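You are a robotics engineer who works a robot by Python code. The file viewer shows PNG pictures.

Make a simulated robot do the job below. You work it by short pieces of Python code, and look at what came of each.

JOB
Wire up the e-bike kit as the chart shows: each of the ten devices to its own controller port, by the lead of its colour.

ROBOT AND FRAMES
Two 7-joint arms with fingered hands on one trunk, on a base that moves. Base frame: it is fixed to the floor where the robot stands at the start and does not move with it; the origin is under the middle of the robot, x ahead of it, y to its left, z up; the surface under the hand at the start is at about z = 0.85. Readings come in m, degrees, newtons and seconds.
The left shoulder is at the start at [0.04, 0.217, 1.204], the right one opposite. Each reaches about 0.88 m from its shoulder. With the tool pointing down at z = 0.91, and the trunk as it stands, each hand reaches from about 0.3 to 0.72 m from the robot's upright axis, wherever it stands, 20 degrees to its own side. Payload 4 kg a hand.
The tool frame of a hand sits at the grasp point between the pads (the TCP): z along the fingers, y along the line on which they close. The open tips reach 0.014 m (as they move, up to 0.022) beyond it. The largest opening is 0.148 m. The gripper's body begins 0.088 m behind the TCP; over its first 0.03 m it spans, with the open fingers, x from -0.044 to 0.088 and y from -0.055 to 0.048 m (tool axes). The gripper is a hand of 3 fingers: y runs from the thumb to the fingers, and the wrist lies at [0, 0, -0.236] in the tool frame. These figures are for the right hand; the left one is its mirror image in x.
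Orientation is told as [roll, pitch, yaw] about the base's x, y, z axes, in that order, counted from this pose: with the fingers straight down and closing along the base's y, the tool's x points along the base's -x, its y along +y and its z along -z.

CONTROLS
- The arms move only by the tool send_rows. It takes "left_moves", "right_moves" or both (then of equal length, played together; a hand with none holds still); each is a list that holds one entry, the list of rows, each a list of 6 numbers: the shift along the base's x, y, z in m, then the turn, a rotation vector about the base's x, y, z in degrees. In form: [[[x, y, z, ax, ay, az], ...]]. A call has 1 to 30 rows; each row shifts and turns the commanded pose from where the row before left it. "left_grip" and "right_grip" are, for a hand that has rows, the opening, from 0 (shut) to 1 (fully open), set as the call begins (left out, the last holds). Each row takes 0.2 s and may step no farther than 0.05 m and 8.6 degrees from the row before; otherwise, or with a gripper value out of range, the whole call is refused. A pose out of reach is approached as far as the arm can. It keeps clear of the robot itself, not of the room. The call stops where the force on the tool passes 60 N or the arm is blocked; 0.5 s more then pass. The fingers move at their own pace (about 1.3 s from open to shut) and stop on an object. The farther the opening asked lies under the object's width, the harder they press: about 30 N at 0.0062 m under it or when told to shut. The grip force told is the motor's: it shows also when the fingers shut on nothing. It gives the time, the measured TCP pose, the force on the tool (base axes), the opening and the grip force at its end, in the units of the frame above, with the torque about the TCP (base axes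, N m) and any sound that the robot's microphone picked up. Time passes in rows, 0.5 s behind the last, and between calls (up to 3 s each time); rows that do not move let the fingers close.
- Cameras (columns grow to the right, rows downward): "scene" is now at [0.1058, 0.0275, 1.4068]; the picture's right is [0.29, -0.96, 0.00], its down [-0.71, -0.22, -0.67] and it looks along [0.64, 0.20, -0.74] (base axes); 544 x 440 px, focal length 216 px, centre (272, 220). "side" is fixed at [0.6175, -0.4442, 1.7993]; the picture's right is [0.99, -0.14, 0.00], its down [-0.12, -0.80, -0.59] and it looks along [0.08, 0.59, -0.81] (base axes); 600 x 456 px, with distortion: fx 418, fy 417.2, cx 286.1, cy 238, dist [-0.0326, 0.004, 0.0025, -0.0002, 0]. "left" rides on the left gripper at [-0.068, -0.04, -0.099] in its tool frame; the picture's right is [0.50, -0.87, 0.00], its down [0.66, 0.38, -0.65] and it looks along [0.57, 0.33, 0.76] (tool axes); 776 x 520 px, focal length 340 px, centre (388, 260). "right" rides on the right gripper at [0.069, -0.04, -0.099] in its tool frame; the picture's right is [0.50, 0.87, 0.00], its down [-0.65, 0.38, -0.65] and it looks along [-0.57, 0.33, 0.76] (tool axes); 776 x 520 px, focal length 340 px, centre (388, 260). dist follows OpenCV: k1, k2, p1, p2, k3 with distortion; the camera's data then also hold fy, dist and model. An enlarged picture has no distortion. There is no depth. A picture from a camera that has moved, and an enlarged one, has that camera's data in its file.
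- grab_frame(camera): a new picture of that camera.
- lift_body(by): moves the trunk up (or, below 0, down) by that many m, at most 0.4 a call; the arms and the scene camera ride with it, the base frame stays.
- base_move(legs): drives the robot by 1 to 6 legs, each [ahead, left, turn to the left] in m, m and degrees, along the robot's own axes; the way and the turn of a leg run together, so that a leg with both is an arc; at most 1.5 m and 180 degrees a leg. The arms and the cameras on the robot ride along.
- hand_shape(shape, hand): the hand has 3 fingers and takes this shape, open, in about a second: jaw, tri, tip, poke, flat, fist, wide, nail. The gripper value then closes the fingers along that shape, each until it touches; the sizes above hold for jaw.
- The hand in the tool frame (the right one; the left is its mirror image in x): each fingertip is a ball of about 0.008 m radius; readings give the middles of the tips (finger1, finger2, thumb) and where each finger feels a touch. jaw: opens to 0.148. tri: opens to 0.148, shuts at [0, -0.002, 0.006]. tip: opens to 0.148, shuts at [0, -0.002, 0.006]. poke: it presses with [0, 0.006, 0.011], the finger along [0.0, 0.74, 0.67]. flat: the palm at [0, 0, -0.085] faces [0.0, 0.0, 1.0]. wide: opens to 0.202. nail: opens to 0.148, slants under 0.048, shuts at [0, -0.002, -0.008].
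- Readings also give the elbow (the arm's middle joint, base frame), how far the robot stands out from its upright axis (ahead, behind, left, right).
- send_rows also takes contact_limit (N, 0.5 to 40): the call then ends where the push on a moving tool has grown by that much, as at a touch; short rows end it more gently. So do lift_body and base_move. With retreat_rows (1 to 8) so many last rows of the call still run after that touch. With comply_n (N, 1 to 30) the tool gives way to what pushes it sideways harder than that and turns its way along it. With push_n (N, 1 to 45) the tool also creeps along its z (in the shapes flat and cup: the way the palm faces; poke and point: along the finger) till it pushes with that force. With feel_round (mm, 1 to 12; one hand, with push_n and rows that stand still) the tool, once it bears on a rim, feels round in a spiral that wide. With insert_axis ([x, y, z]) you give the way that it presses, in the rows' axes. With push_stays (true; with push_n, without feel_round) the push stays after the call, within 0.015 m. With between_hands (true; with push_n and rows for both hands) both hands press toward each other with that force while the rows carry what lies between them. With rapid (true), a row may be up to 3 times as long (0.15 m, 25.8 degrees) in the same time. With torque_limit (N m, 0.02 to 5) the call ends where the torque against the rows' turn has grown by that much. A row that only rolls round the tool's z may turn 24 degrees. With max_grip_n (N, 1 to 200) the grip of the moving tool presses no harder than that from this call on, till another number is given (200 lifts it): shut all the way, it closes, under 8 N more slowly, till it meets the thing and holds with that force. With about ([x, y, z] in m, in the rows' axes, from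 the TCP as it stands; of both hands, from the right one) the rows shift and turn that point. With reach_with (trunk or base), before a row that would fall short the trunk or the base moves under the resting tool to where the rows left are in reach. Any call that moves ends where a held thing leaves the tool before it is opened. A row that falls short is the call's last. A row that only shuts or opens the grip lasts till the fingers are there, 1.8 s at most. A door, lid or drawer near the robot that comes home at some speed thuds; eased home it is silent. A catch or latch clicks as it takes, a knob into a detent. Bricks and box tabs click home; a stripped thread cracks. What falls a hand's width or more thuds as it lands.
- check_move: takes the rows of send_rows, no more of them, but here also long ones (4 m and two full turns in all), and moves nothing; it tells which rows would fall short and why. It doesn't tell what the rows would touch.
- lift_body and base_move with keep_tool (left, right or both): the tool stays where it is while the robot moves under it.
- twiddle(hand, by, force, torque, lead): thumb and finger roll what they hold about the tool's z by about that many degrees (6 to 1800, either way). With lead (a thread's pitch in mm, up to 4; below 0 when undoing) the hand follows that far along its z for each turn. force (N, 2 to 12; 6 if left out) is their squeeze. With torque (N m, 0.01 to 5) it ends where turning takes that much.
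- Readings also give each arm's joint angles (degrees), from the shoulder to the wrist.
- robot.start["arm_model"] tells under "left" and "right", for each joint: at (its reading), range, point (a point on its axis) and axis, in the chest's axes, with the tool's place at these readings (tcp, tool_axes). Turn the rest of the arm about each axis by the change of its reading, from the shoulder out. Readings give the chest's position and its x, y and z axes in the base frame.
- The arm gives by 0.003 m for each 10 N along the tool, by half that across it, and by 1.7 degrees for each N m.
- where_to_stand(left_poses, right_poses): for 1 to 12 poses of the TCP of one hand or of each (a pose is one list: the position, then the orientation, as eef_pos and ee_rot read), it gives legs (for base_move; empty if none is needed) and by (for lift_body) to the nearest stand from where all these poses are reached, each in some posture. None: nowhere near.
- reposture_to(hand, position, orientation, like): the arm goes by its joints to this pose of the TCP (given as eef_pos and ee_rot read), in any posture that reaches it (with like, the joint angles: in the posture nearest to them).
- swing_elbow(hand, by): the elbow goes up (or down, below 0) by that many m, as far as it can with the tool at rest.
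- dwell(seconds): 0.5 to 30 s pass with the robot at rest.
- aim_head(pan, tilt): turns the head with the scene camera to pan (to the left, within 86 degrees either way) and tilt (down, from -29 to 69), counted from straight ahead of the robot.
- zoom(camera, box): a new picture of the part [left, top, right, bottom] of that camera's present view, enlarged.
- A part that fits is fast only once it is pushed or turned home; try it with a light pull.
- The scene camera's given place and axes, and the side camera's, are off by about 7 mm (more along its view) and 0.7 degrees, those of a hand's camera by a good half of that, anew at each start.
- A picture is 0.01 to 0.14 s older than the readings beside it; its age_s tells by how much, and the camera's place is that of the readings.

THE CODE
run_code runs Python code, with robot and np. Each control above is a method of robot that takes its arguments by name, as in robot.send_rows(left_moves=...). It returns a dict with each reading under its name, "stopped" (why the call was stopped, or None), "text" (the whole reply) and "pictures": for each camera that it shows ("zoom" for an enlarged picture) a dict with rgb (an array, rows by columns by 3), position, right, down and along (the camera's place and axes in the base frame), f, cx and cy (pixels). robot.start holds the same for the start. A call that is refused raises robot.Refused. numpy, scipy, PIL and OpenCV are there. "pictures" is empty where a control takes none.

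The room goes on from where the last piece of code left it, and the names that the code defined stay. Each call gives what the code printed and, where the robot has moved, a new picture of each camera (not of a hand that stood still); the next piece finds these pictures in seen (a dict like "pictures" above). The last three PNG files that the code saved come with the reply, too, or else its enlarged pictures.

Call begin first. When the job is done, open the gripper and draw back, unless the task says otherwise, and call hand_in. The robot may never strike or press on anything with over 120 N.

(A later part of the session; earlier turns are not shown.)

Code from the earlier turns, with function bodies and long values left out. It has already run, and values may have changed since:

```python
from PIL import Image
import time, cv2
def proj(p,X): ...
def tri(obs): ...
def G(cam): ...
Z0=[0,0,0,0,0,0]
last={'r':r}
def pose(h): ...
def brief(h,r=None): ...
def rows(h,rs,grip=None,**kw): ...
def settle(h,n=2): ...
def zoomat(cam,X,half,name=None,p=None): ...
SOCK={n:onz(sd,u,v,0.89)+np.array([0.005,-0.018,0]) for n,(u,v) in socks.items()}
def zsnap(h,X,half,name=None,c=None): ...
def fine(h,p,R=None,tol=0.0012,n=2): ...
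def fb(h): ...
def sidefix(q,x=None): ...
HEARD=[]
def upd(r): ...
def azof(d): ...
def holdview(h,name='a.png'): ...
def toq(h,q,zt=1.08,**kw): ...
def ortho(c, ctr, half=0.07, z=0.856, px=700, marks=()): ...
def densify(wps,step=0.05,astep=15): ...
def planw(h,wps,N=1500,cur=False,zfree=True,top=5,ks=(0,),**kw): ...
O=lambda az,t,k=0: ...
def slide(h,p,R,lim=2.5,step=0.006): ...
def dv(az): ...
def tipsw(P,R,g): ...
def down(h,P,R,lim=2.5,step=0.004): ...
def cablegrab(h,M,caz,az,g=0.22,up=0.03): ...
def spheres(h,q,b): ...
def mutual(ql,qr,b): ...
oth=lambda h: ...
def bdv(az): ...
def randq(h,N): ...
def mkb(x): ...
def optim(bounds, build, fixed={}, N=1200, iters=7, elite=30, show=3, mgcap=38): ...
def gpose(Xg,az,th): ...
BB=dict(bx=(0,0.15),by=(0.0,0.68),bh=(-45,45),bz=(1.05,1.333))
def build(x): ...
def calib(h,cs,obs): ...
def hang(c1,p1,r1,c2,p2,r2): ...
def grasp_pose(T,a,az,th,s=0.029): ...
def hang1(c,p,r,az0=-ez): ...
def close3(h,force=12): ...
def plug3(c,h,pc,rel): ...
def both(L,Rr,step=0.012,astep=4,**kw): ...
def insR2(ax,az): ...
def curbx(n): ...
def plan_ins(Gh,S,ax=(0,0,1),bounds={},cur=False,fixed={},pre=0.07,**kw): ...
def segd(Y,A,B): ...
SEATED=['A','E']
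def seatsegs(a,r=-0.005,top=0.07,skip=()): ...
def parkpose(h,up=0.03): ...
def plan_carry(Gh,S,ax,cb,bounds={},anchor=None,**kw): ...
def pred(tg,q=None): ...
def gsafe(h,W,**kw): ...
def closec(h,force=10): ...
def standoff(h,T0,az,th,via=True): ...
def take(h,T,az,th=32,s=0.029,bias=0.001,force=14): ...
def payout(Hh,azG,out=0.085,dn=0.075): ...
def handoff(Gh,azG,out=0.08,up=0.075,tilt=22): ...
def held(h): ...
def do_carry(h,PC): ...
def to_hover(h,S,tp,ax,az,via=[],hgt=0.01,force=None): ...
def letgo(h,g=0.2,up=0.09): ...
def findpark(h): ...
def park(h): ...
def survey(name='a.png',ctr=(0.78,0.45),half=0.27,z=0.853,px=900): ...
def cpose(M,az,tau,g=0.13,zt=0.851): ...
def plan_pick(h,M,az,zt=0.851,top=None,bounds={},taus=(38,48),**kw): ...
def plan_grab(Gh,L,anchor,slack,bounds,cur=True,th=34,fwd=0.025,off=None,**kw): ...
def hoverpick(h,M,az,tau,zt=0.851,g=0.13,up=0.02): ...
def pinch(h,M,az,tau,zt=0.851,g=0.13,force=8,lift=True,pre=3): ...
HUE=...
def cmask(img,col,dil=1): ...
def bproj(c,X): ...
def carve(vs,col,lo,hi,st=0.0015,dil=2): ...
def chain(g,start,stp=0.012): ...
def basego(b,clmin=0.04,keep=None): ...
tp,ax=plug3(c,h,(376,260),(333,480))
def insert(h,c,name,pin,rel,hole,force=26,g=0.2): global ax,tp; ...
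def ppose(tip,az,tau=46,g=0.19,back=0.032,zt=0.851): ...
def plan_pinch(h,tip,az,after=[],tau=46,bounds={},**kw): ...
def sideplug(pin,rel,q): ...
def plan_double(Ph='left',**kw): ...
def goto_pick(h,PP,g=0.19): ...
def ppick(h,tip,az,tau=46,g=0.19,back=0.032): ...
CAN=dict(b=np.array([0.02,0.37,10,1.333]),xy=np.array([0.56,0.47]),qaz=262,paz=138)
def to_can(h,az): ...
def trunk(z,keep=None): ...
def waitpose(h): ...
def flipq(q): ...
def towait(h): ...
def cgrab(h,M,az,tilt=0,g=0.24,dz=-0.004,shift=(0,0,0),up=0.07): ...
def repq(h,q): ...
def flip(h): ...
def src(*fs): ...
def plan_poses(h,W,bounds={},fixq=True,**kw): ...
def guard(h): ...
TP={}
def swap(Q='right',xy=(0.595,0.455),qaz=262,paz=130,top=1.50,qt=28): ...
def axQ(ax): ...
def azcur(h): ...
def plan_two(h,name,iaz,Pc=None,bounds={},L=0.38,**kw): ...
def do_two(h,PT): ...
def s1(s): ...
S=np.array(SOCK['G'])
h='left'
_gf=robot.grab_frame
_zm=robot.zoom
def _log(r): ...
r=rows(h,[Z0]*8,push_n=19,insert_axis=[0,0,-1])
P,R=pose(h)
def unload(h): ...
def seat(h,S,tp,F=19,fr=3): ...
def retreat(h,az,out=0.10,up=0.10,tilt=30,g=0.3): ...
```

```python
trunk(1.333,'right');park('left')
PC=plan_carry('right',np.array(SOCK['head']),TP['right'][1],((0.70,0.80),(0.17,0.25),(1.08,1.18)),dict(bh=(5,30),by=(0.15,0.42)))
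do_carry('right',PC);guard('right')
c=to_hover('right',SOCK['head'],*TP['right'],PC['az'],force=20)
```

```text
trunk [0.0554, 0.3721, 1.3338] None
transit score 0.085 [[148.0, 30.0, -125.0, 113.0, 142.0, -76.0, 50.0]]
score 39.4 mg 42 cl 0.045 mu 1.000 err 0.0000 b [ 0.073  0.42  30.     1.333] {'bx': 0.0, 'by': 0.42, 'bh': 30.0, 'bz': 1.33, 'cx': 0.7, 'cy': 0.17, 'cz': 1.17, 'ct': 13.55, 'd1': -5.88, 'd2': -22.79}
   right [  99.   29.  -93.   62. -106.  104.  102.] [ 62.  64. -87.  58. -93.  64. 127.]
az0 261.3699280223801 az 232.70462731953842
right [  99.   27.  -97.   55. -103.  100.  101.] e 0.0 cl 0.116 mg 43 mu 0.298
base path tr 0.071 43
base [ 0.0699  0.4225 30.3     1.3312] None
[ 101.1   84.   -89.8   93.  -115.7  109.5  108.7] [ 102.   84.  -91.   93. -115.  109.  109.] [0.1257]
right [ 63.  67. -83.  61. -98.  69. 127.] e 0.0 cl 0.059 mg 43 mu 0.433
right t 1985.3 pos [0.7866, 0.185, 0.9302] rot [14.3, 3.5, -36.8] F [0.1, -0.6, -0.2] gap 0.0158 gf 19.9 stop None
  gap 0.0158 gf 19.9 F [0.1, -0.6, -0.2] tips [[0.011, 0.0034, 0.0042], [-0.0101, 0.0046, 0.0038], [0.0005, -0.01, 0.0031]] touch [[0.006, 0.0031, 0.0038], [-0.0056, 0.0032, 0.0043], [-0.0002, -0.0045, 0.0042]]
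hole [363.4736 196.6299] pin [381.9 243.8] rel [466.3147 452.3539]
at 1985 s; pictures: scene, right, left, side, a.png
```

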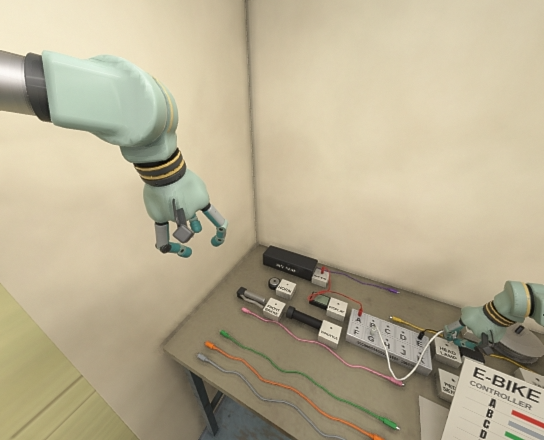

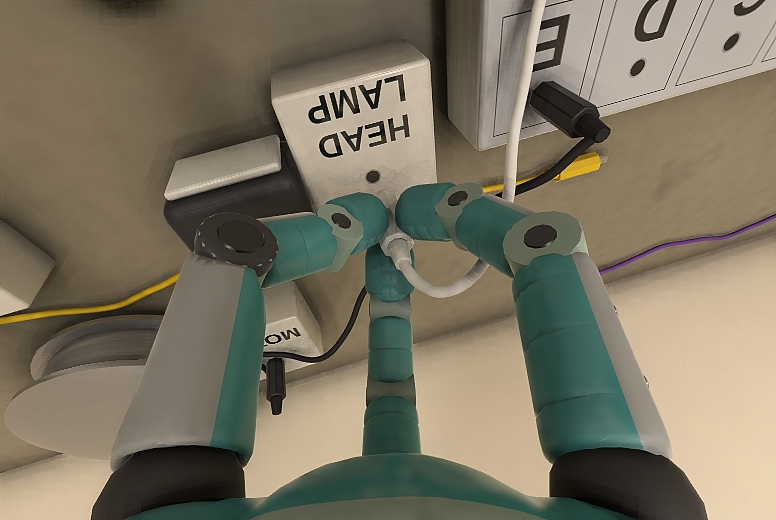

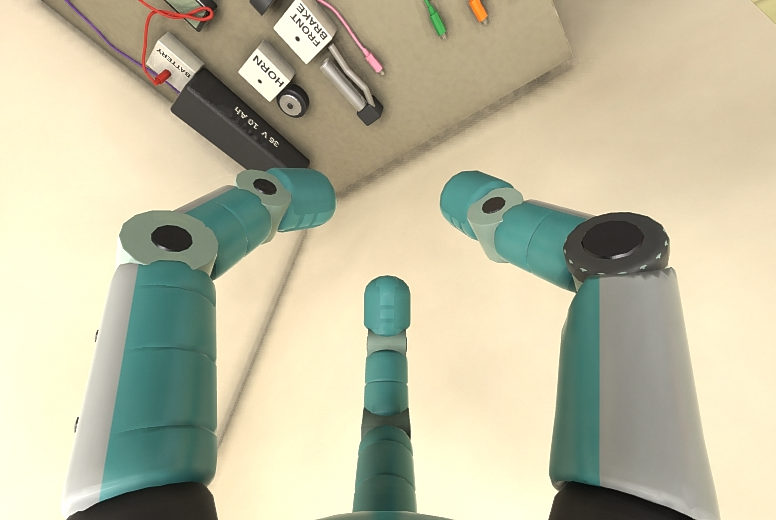

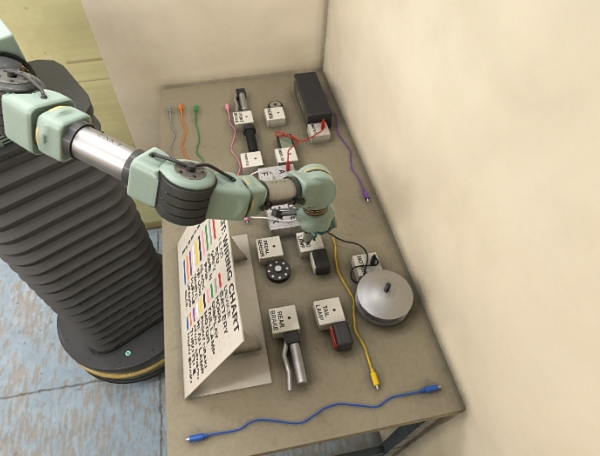

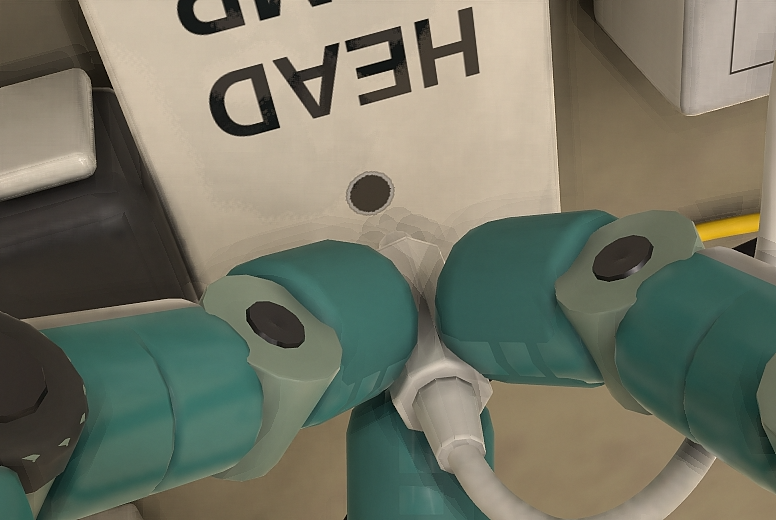

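```python
ok=insert('right',c,'head',(396,251),(460,455),(370,192))
```

```text
tp [-0.0011 -0.0039  0.0348] ax [-0.0608 -0.1707  0.9834] theta 10.4 grip from tip 0.031 [0.  1.1 1.1 0.3]
hole px [370 192] vs map [-0.0005  0.0011  0.    ] tip-hole [0.0036 0.0011 0.0092] tilt [-3.6  2.7  0. ]
stop stopped in row 12 (right hand): the force on the tool changed by as mu tip rel [-0.0017  0.0005 -0.0049] F [2.0, -0.3, -0.95]
  gap 0.0157 gf 25.6 F [1.7, -1.4, -1.4] tips [[0.011, 0.0034, 0.0042], [-0.0095, 0.0055, 0.0026], [0.0005, -0.01, 0.0031]] touch [[0.0057, 0.0029, 0.0026], [-0.0061, 0.004, 0.0034], [0.0001, -0.0044, 0.0055]]
   HEARD snap
push 19 tip rel [-0.0012  0.0013 -0.0133] [1.0, -1.5, 16.0]
  gap 0.016 gf 26.3 F [3.2, -0.1, 0.3] tips [[0.011, 0.0034, 0.0042], [-0.0098, 0.0052, 0.0032], [0.0001, -0.0098, 0.0024]] touch [[0.006, 0.0032, 0.0034], [-0.0055, 0.0042, 0.0025], [0.0003, -0.0048, 0.0036]]
right t 2002.0 pos [0.7851, 0.185, 0.9959] rot [9.7, 3.9, -37.4] F [-0.1, -0.3, -0.3] gap 0.028 gf 0.0 stop None
head SEATED
at 2002 s; pictures: scene, right, side
```

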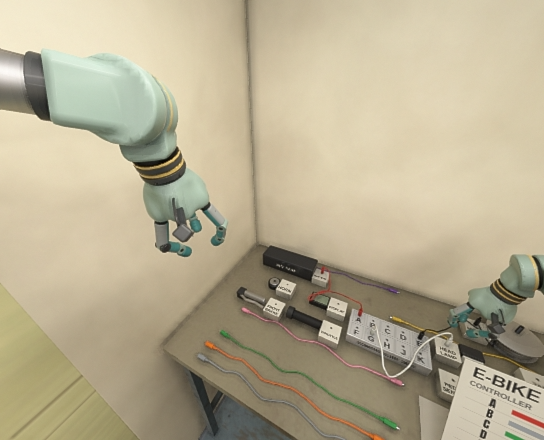

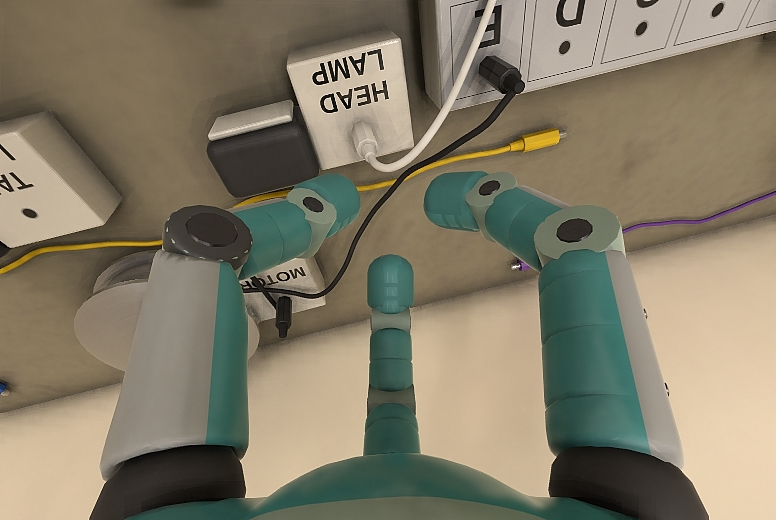

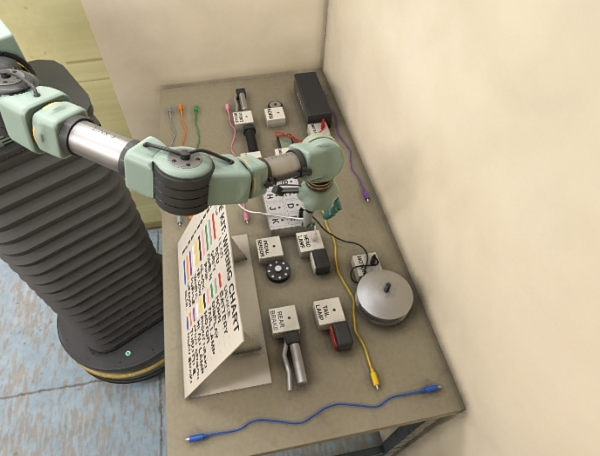

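```python
retreat('right',233,0.04,0.2,tilt=20);park('right');basego(CAN['b'])
q1=survey('a.png',(0.62,0.58),0.36);q2=zoomat('scene',np.array([0.68,0.35,0.88]),75,'b.png')
```

```text
right [  96.   83.  -81.   82. -116.  104.  124.] e 0.0 cl 0.093 mg 44 mu 0.434
right t 2010.9 pos [0.7595, 0.1542, 1.1971] rot [19.8, -0.3, -36.7] F [-0.6, -0.7, -0.4] gap 0.0456 gf 0.1 stop None
transit score 0.057 [[148.0, 30.0, -125.0, 113.0, -38.0, 76.0, -60.0]]
base path tr 0.068 99
base [0.0734 0.3673 3.3    1.3347] None
at 2018 s; pictures: scene, right, left, side, a.png, b.png
```

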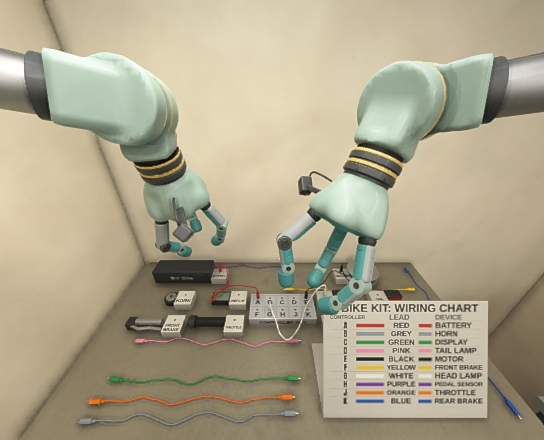

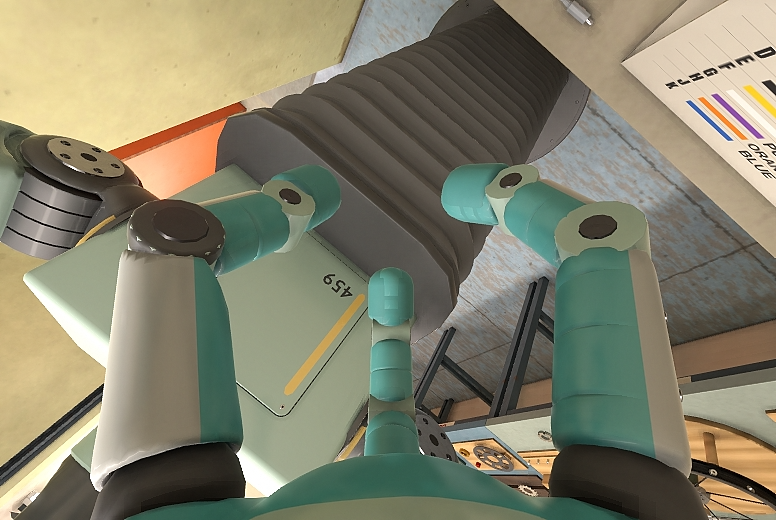

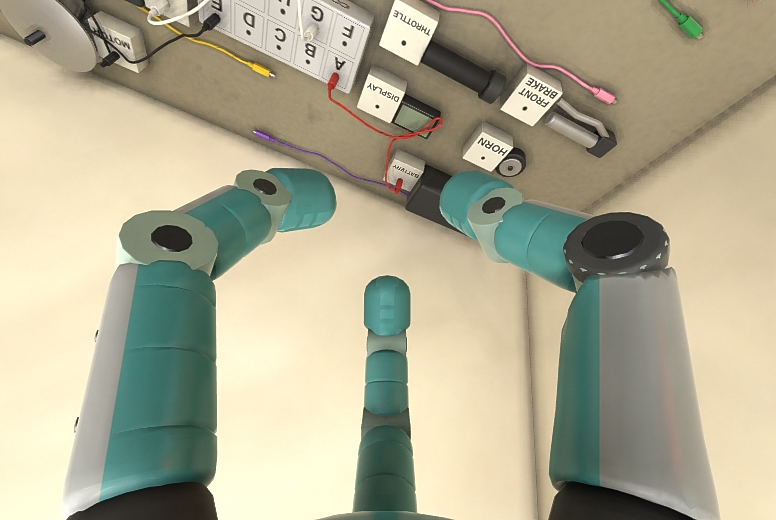

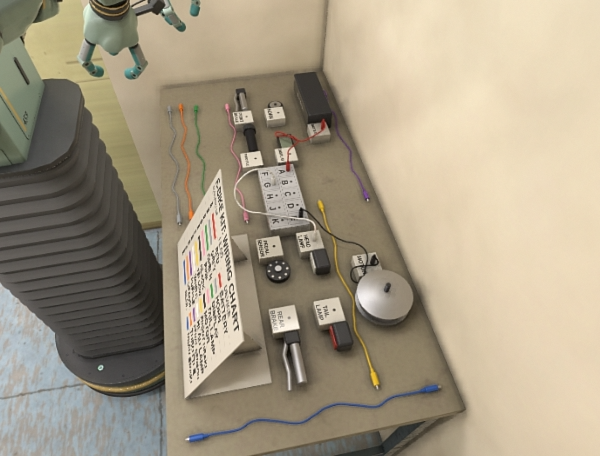

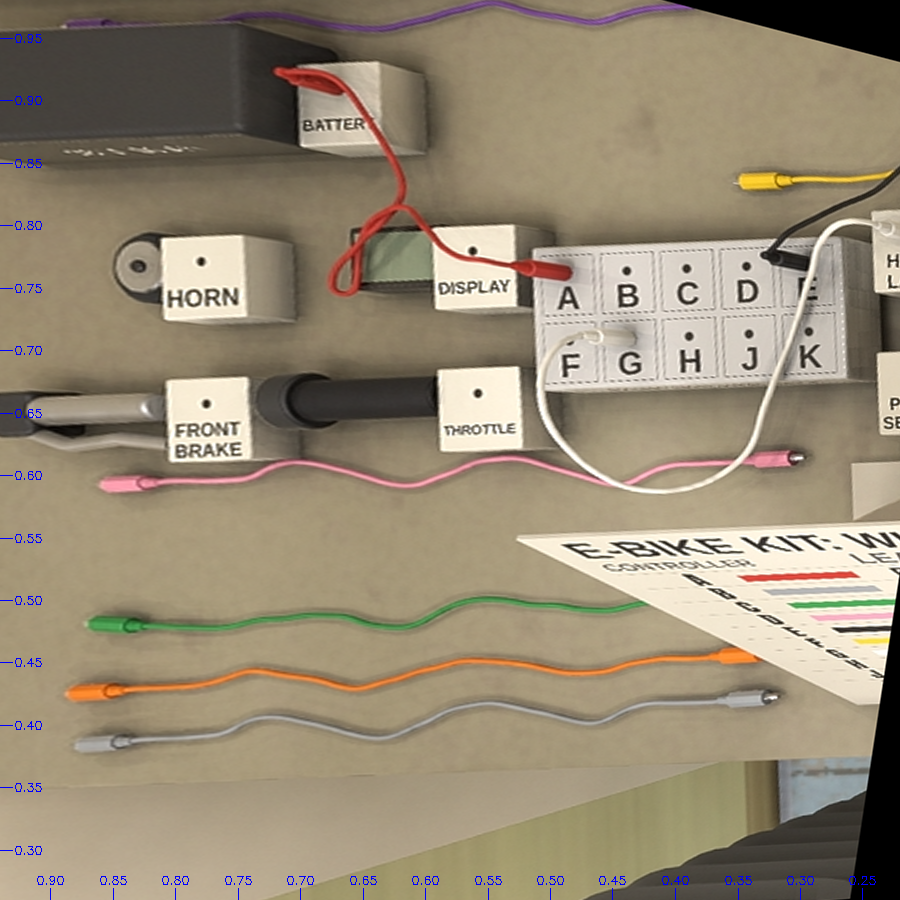

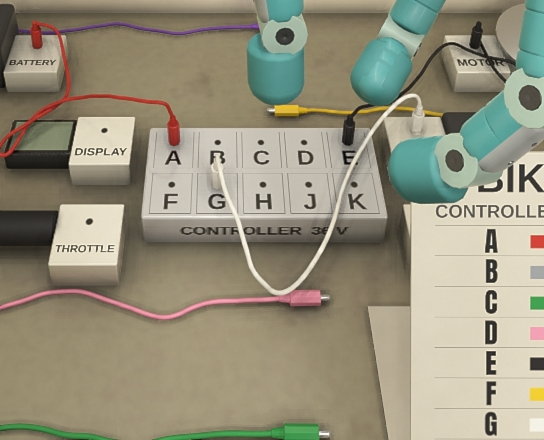

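```python
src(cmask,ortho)
def plan_nail(h,M,az,after=[],bounds={},zt=0.8505,fixq=False,**kw):
    R=O(az,0);M=np.r_[M[:2],zt];W=[(M+[0,0,0.2],R),(M+[0,0,0.06],R),(M,R),(M+[0,0,0.15],R)]+[(np.array(a,float),b_) for a,b_ in after]
    sg=-1 if h=='left' else 1
    def build(x):
        b=mkb(x);return [dict(b=b,allow=0.02*(p[2]<0.93),**{h:(p,R_)}) for p,R_ in W],-0.01*np.abs(b[:,2])
    for i in range(4):
        r=optim(dict(dict(BB,bh=(-85,85),bz=(1.25,1.333)),**bounds),build,**dict(dict(N=500,iters=5,fixed={h:QN[h]} if fixq else {}),**kw))
        q=r['steps'][0]['q'+h]
        if np.sign(q[5])==sg: return r
    return r
QN={'left':np.array([85,35,-78,80,115,-100,50.]),'right':np.array([85,35,-78,80,-105,95,110.])}
M=np.array([0.593,0.842])
PN=plan_nail('left',M,180,after=[((0.58,0.78,1.2),O(165,15)),((0.58,0.66,1.4),O(150,30)),((0.58,0.58,1.52),O(135,40))],bounds=dict(bh=(-30,20),by=(0.35,0.6)),fixq=True)
```

```text
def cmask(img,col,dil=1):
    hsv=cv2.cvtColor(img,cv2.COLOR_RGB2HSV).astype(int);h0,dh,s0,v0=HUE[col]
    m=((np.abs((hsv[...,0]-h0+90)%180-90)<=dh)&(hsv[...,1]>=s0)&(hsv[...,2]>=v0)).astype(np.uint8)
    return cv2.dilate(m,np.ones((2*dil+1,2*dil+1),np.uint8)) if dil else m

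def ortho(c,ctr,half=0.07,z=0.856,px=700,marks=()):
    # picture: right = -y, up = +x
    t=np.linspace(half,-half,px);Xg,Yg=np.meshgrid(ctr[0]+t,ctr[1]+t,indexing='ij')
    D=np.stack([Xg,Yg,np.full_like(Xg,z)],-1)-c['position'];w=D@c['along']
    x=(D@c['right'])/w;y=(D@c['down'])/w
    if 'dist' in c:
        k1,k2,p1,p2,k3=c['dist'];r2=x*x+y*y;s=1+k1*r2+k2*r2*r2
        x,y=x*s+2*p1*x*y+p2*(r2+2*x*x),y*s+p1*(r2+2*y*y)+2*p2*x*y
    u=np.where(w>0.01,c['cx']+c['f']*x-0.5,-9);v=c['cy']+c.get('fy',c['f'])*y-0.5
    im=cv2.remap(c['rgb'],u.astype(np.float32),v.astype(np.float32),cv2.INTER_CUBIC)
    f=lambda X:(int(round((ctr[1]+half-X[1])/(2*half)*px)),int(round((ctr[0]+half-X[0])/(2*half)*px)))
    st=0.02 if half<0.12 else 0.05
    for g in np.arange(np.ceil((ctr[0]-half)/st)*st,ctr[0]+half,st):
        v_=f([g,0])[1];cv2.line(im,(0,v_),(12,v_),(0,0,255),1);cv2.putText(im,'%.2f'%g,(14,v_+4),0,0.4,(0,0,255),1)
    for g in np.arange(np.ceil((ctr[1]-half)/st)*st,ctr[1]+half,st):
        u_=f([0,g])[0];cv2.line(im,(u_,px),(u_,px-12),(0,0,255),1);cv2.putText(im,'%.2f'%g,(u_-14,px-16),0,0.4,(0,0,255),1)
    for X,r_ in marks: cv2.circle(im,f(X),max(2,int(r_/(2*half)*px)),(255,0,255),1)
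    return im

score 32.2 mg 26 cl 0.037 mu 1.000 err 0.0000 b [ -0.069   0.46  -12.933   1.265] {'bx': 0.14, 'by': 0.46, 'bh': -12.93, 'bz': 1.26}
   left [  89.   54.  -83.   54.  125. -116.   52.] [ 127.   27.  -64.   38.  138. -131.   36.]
at 2018 s; pictures: none, as the robot has not moved
```

```python
print(HUE)
def goto_nail(h,PN,M,az,zt=0.8505,g=0.26):
    s=PN['steps'];trunk(1.333);basego(s[0]['b']);upd(robot.hand_shape(shape='nail',hand=h));rows(h,[Z0]*2,grip=g);toq(h,s[0]['q'+h]);trunk(s[0]['b'][3],h)
    R=O(az,0);P=np.r_[M[:2],zt+0.045]-dv(az)*0.0047
    r=gsafe(h,[s[0][h],(P,R)],step=0.015,grip=g,contact_limit=2.5);fine(h,P,R);brief(h)
    return zsnap(h,np.r_[M[:2],zt+0.006],130,None)
def findbody(c,M,col,z=0.857):
    px=400;half=0.04;im=ortho(c,M[:2],half,z,px);m=cmask(im,col,0);m[:,:60]=0;m[-30:]=0
    m=cv2.morphologyEx(m,cv2.MORPH_CLOSE,np.ones((5,5),np.uint8));k=cv2.getStructuringElement(cv2.MORPH_ELLIPSE,(53,53));b=cv2.morphologyEx(m,cv2.MORPH_OPEN,k)
    v,u=np.nonzero(b)
    if len(u)<2000: Image.fromarray(np.hstack([im,np.dstack([m*255]*3)])).save('a.png');raise Exception('no body')
    X=np.c_[M[0]+half-v*2*half/px,M[1]+half-u*2*half/px];C_=X.mean(0);w,V=np.linalg.eigh(np.cov((X-C_).T));a=V[:,1];s=(X-C_)@a;t=(X-C_)@V[:,0]
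    print('body',C_,'axis az',round(azof(np.r_[a,0])%180,1),'len',np.ptp(s).round(4),'wid',np.ptp(t).round(4))
    cv2.drawContours(im,cv2.findContours(b,cv2.RETR_EXTERNAL,cv2.CHAIN_APPROX_NONE)[0],-1,(0,255,255),1);Image.fromarray(np.hstack([im,cv2.resize(c['rgb'],(597,400),interpolation=cv2.INTER_AREA)])).save('a.png');return C_,azof(np.r_[a,0])%180
c=goto_nail('left',PN,M,180)
Mb,aa=findbody(c,M,'pink')
```

```text
{'red': (0, 9, 120, 50), 'orange': (13, 5, 150, 130), 'yellow': (23, 5, 150, 120), 'green': (68, 14, 110, 50), 'blue': (110, 12, 110, 40), 'purple': (138, 10, 90, 40), 'pink': (172, 8, 50, 150)}
base path tr 0.084 99
base [ -0.0654   0.4626 -13.2      1.3347] None
transit score 0.064 [[86.0, 54.0, -78.0, 54.0, 123.0, -119.0, 53.0]]
trunk [-0.0627, 0.4616, 1.2688] None
left [ 66.  49. -68.  46. 107. -99.  39.] e 0.0 cl 0.058 mg 34 mu 0.318
left t 2041.9 pos [0.5973, 0.8409, 0.8956] rot [0.2, -0.3, -89.9] F [0.1, -0.7, -0.8] gap 0.0382 gf 0.0 stop None
body [0.5932 0.8294] axis az 91.8 len 0.0341 wid 0.0133
at 2042 s; pictures: scene, right, left, side, a.png
```

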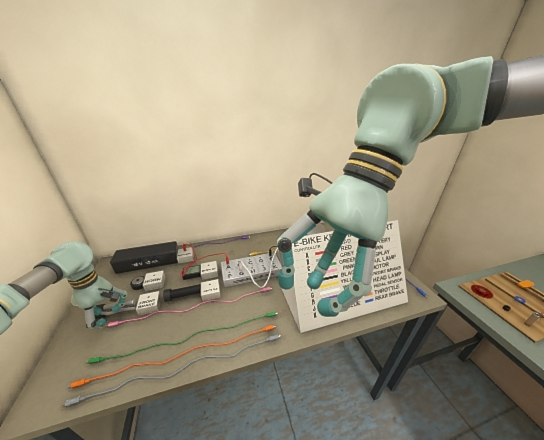

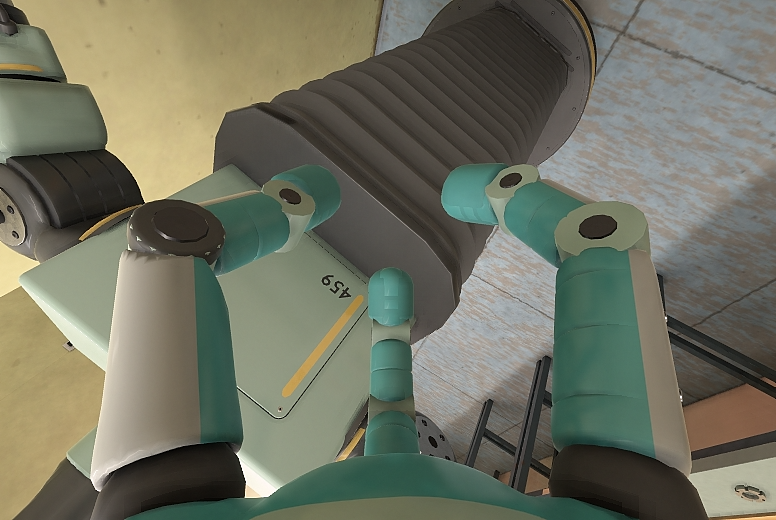

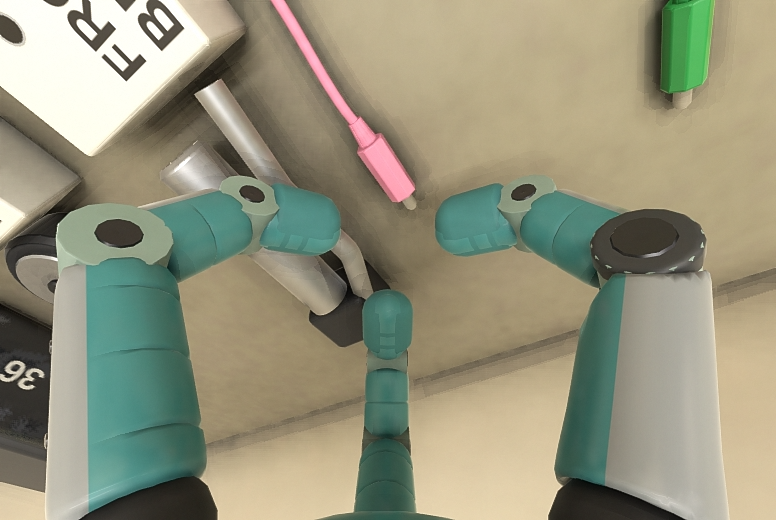

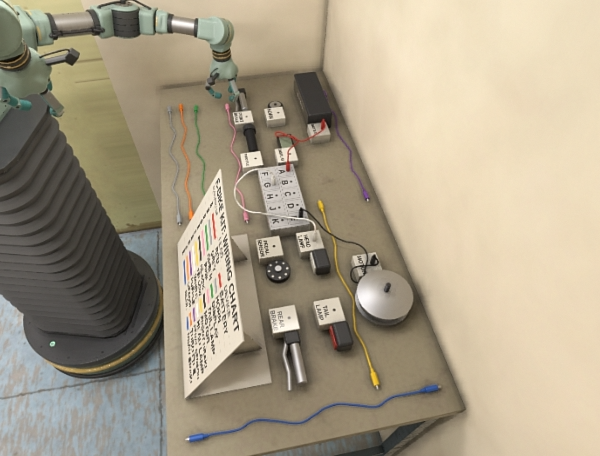

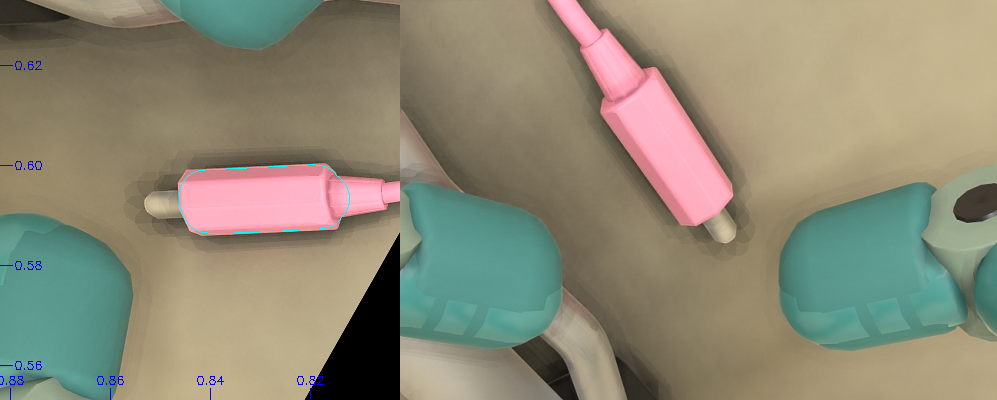

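```python
def nailpick(h,Mb,az,zt=0.8505,sh=0.0045,g=0.26,force=8):
    R=O(az,0);Pc=np.r_[Mb[:2],zt+0.002]-dv(az)*sh
    gsafe(h,[(Pc+[0,0,0.035],R)],step=0.008,grip=g,contact_limit=2.5);fine(h,Pc+[0,0,0.035],R,tol=0.0007)
    st=down(h,Pc,R,lim=2.5,step=0.003);brief(h)
    if pose(h)[0][2]>zt+0.006: holdview(h,'a.png');raise Exception('landed high')
    for i in range(3):
        r=rows(h,[Z0]*4,push_n=3)
        if r[h+'_force'][2]>2: break
    brief(h);c0=holdview(h,None)
    if pose(h)[0][2]>zt+0.0015: holdview(h,'a.png');raise Exception('stands high')
    r=rows(h,[Z0]*7,grip=0,push_n=3,max_grip_n=5);fb(h)
    rows(h,[[0,0,0.008,0,0,0]]*3+[Z0]*2);rows(h,[Z0]*3,grip=0,max_grip_n=force);fb(h)
    c1=holdview(h,None);im=c1['rgb'].copy();im[:173,:259]=cv2.resize(c0['rgb'],(259,173),interpolation=cv2.INTER_AREA);Image.fromarray(im).save('a.png');return held(h)
ok=nailpick('left',Mb+[0,0.001],aa+90,sh=0.002,g=0.25)
```

```text
left [ 66.  49. -71.  48. 107. -97.  42.] e 0.0 cl 0.083 mg 36 mu 0.318
STOP stopped in row 7 (left hand): the force on the tool changed by as much as was asked; the commanded pose now lies on the row's line, as far along as the tool got
left t 2046.9 pos [0.5943, 0.8291, 0.8727] rot [-0.1, 0.0, -88.5] F [-0.2, -0.2, 0.6] gap 0.037 gf 0.1 stop None
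Traceback (most recent call last):
  File "code241", line 14, in <module>
    ok=nailpick('left',Mb+[0,0.001],aa+90,sh=0.002,g=0.25)
  File "code241", line 5, in nailpick
    if pose(h)[0][2]>zt+0.006: holdview(h,'a.png');raise Exception('landed high')
                                                   ^^^^^^^^^^^^^^^^^^^^^^^^^^^^^^
Exception: landed high
at 2047 s; pictures: scene, left, side, a.png
```

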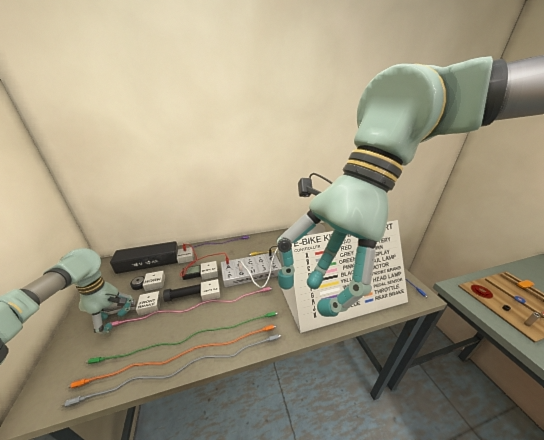

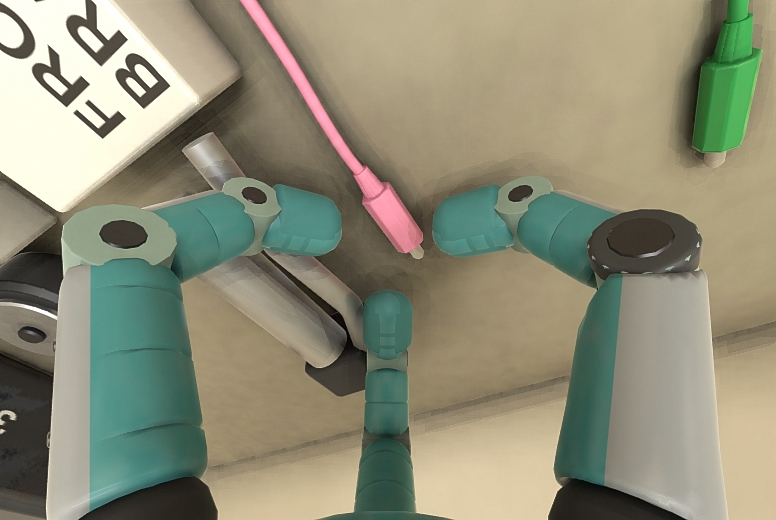

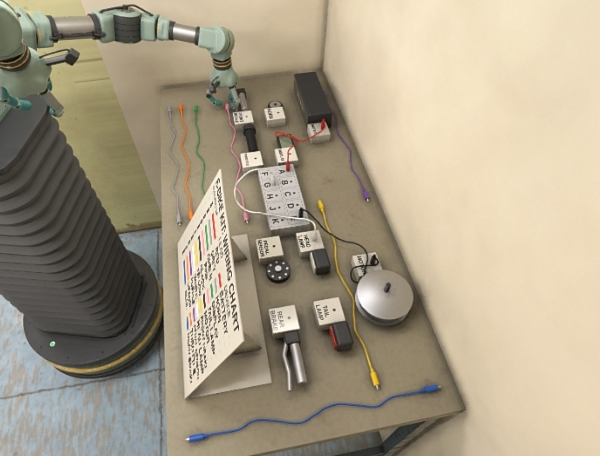

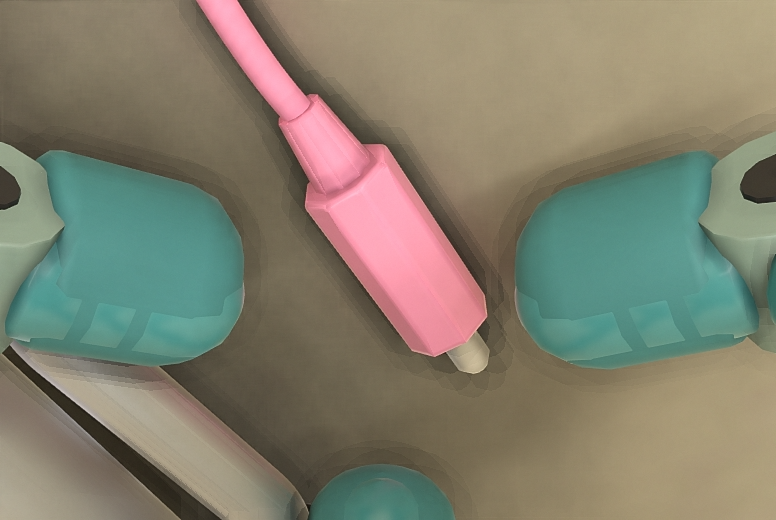

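```python
h='left';P,R=pose(h);gsafe(h,[(P+[-0.005,0,0.09],R)],step=0.012)
def dragplug(h,Mb,az,d,zt=0.8505):
    R=O(az,0);upd(robot.hand_shape(shape='jaw',hand=h));rows(h,[Z0]*6,grip=0.02,max_grip_n=5)
    Pc=np.r_[Mb[:2],zt+0.013+0.014]-dv(az)*0.002
    gsafe(h,[(Pc+[0,0,0.015],R)],step=0.008,contact_limit=2.5);fine(h,Pc+[0,0,0.015],R,tol=0.0007)
    r=rows(h,[[0,0,-0.0015,0,0,0]]*15,contact_limit=1.8);settle(h,1);print('touch dz',pose(h)[0]-Pc);fb(h)
    n=int(np.ceil(np.linalg.norm(d)/0.004));r=rows(h,[[float(d[0]/n),float(d[1]/n),0,0,0,0]]*n+[Z0],push_n=1.5);brief(h)
    P,R=pose(h);gsafe(h,[(P+[0,0,0.09],R)],step=0.012)
dragplug(h,Mb+[0,0.001],aa+90,[-0.035,0])
upd(robot.hand_shape(shape='nail',hand=h));M=Mb+[-0.035,0];R=O(180,0);rows(h,[Z0]*4,grip=0.26)
gsafe(h,[(np.r_[M,0.8955],R)],step=0.012,contact_limit=2.5);c=zsnap(h,np.r_[M,0.857],130,None);Mb,aa=findbody(c,M,'pink')
```

```text
left [  72.   54.  -71.   58.  113. -108.   52.] e 0.0 cl 0.063 mg 42 mu 0.322
left [ 65.  49. -68.  49. 106. -99.  43.] e 0.0 cl 0.072 mg 37 mu 0.319
STOP stopped in row 15 (left hand): the force on the tool changed by as much as was asked; the commanded pose now lies on the row's line, as far along as the tool got
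touch dz [ 0.0011 -0.0003 -0.0027]
  gap 0.0035 gf 0.1 F [0.6, -0.2, 1.8] tips [[-0.0082, 0.0041, 0.0053], [0.0077, 0.0057, 0.0065], [-0.0001, -0.0095, 0.0065]] touch [[-0.0089, -0.0006, 0.0149], None, [-0.0011, -0.0075, 0.0125]]
left t 2067.7 pos [0.5603, 0.829, 0.8783] rot [0.4, 0.3, -88.0] F [-0.7, -0.3, 1.2] gap 0.0049 gf 0.1 stop None
left [  71.   60.  -72.   70.  115. -108.   59.] e 0.0 cl 0.032 mg 49 mu 0.338
left [ 63.  57. -70.  65. 108. -98.  50.] e 0.0 cl 0.037 mg 53 mu 0.337
body [0.5614 0.8278] axis az 91.1 len 0.0348 wid 0.0137
at 2078 s; pictures: scene, left, side, a.png
```

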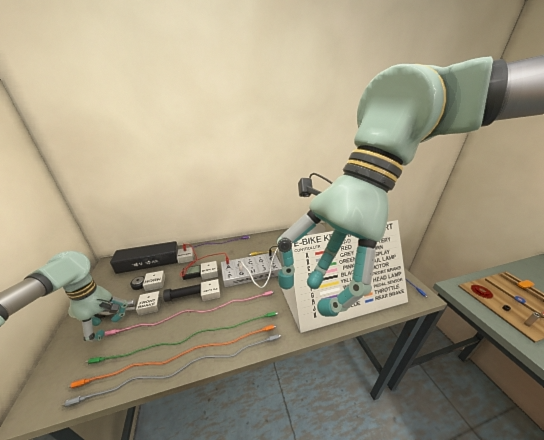

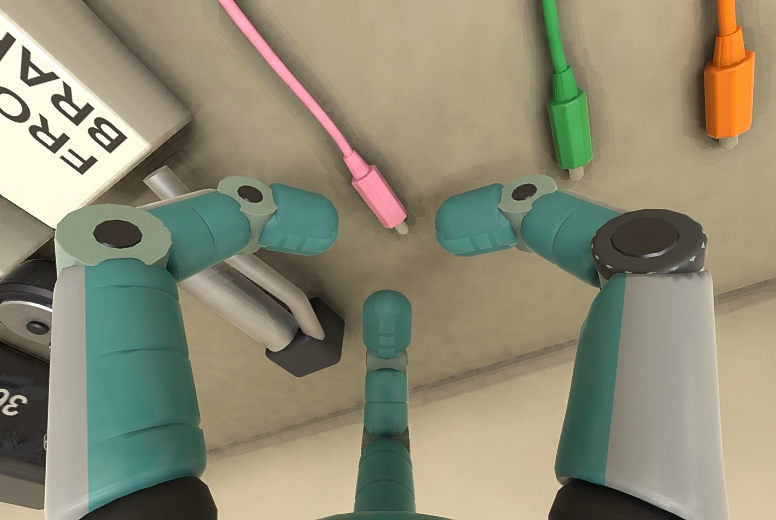

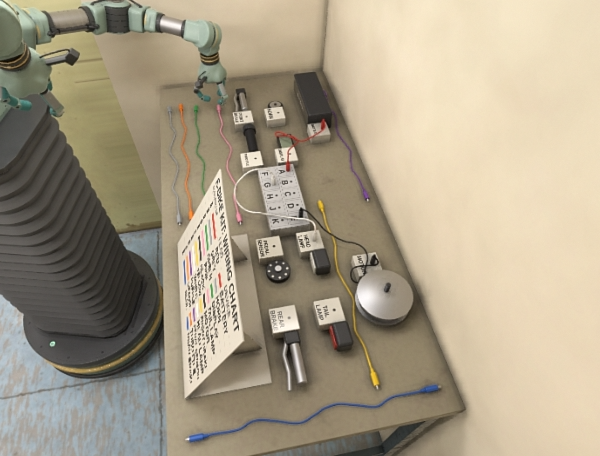

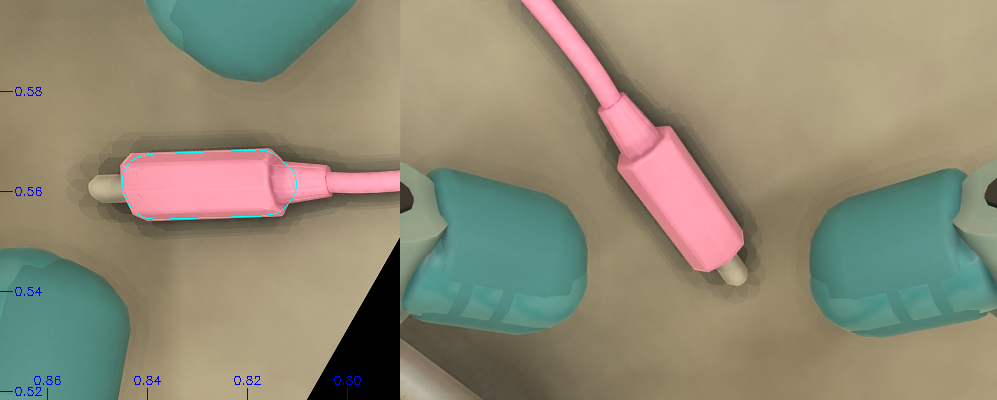

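```python
ok=nailpick('left',Mb+[0,0.001],aa+90);guard(h)
trunk(1.333,h)
r=gsafe(h,[(np.array([0.58,0.78,1.05]),O(175,5)),(np.array([0.59,0.70,1.2]),O(165,15)),(np.array([0.59,0.62,1.36]),O(150,28)),(np.array([0.59,0.55,1.48]),O(138,35))],step=0.012,contact_limit=2);fb(h);guard(h)
```

```text
left [ 63.  55. -70.  62. 107. -97.  49.] e 0.0 cl 0.052 mg 50 mu 0.333
left t 2083.1 pos [0.566, 0.829, 0.8538] rot [0.1, 0.2, -88.8] F [-0.1, 0.5, -0.3] gap 0.0385 gf 0.1 stop None
left t 2085.3 pos [0.5645, 0.828, 0.8496] rot [0.2, 0.1, -88.9] F [0.4, -0.7, 2.3] gap 0.0392 gf 0.1 stop None
  gap 0.0169 gf 5.3 F [-0.3, -1.0, 2.1] tips [[-0.0107, 0.008, -0.0087], [0.0113, 0.0068, -0.0104], [0.0, -0.0181, -0.0093]] touch [[-0.0114, 0.0025, -0.0083], [0.01, 0.0004, -0.0091], [0.0001, -0.0131, -0.0069]]
  gap 0.0161 gf 8.1 F [0.1, -0.7, -0.1] tips [[-0.0107, 0.0074, -0.0096], [0.0104, 0.006, -0.0105], [-0.0004, -0.018, -0.009]] touch [[-0.0122, 0.0011, -0.0092], [0.0097, 0.0, -0.0091], [0.0001, -0.0125, -0.0077]]
trunk [-0.0623, 0.4627, 1.3322] None
left [ 118.   36.  -73.   66.  134. -117.   46.] e 0.0 cl 0.046 mg 30 mu 0.252
  gap 0.0144 gf 7.7 F [0.0, 0.1, -0.6] tips [[-0.0089, 0.006, -0.0109], [0.0078, 0.0066, -0.0103], [-0.0004, -0.018, -0.009]] touch [[-0.0074, 0.0004, -0.0052], [0.0073, 0.0, -0.0088], [-0.001, -0.0122, -0.0064]]
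at 2120 s; pictures: scene, right, left, side, a.png
```

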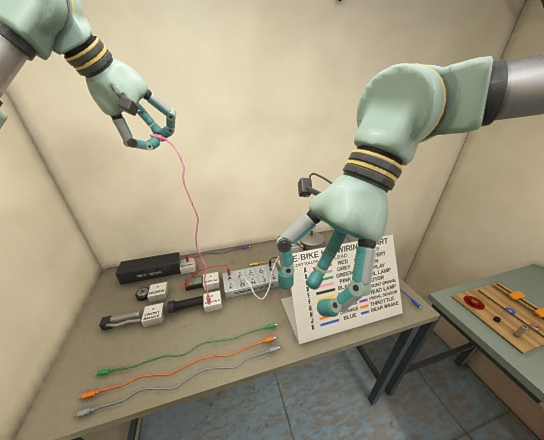

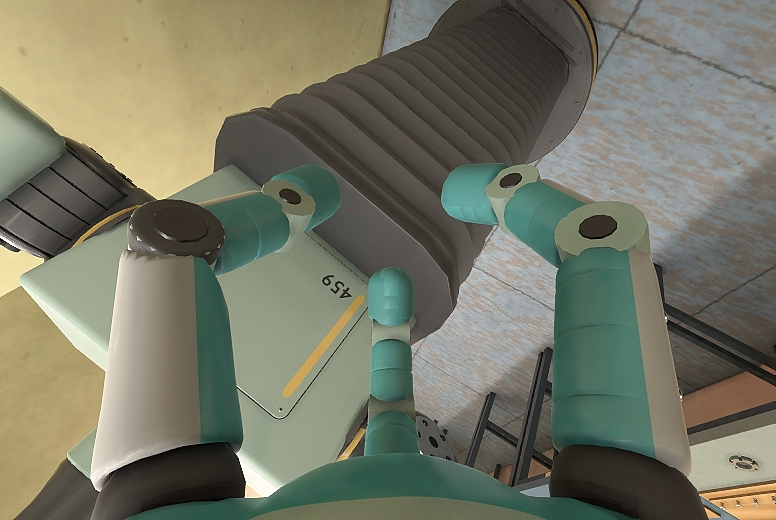

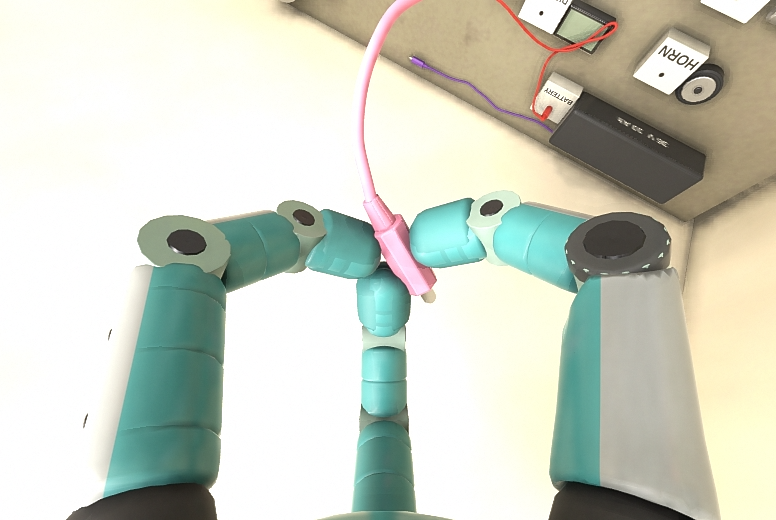

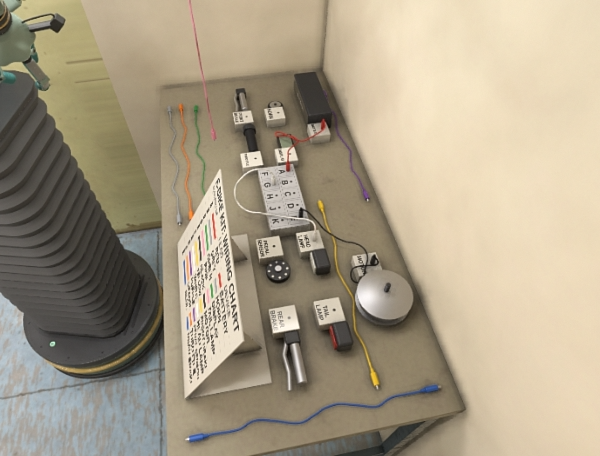

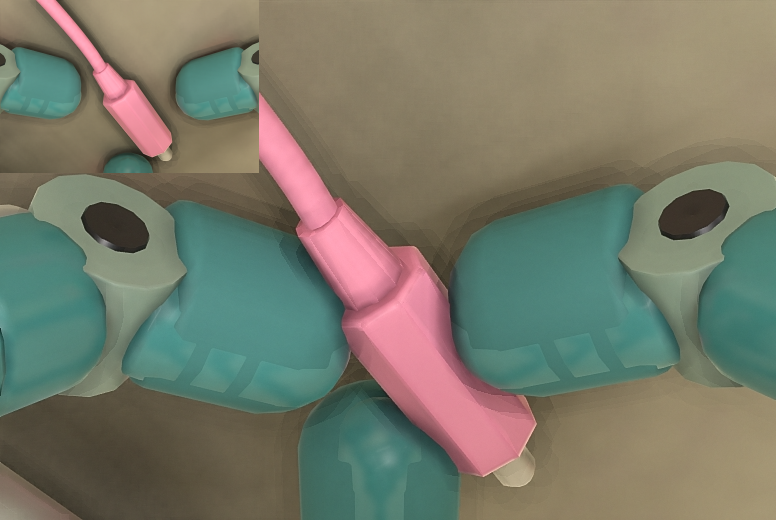

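```python
def bodypx(q,col,X,kk):
    m=cmask(q['rgb'],col,0);m=cv2.morphologyEx(m,cv2.MORPH_CLOSE,np.ones((3,3),np.uint8));dt=cv2.distanceTransform(m,cv2.DIST_L2,3)
    d=np.linalg.norm(X-q['position']);rb=0.0065*q['f']/d
    b=(dt>rb*0.68).astype(np.uint8);n,lab,stt,cen=cv2.connectedComponentsWithStats(b);p=proj(q,X)
    cs=[(np.linalg.norm(cen[i]-p),cen[i]) for i in range(1,n) if stt[i,4]>3]
    return min(cs,key=lambda x:x[0])[1]+0.5
def hangfind(col,X):
    X=np.array(X,float);qs=sidefix(zoomat('side',X,60));qh=zoomat('scene',X,50)
    ims=[qs['rgb'].copy(),qh['rgb'].copy()];T=None
    try:
        a=bodypx(qs,col,X,0);b=bodypx(qh,col,X,0);C_,e=tri([(qs,*a),(qh,*b)]);T=C_-[0,0,0.0215];print('hang',T,e)
        for im,p in zip(ims,(a,b)): cv2.circle(im,(int(p[0]),int(p[1])),14,(0,255,255),1)
        if max(e)>0.008: T=None
    except Exception as ex: print('no find',ex)
    Image.fromarray(np.hstack([ims[0][:440],ims[1][:440]])).save('b.png');return T,qs,qh
gsafe(h,[(np.array([0.61,0.50,1.50]),O(132,38))],step=0.01,contact_limit=2)
basego(CAN['b'],keep=h);guard(h);towait('right');upd(robot.dwell(seconds=1));fb(h)
T0,qs,qh=hangfind('pink',[0.58,0.46,1.01])
```

```text
left [ 115.   26.  -61.   53.  129. -120.   38.] e 0.0 cl 0.193 mg 33 mu 0.24
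base path tr 0.1 16
base [0.0726 0.3678 2.9    1.3329] None
transit score 0.032 [[85.0, 43.0, -78.0, 107.0, -107.0, 82.0, 141.0]]
  gap 0.0154 gf 7.8 F [-1.0, 0.0, 0.4] tips [[-0.0089, 0.006, -0.0109], [0.0088, 0.0059, -0.0097], [-0.0004, -0.018, -0.009]] touch [[-0.0067, -0.0005, -0.0049], [0.0075, 0.0004, -0.0067], [0.0001, -0.0131, -0.009]]
no find min() iterable argument is empty
at 2137 s; pictures: scene, right, left, side, b.png
```

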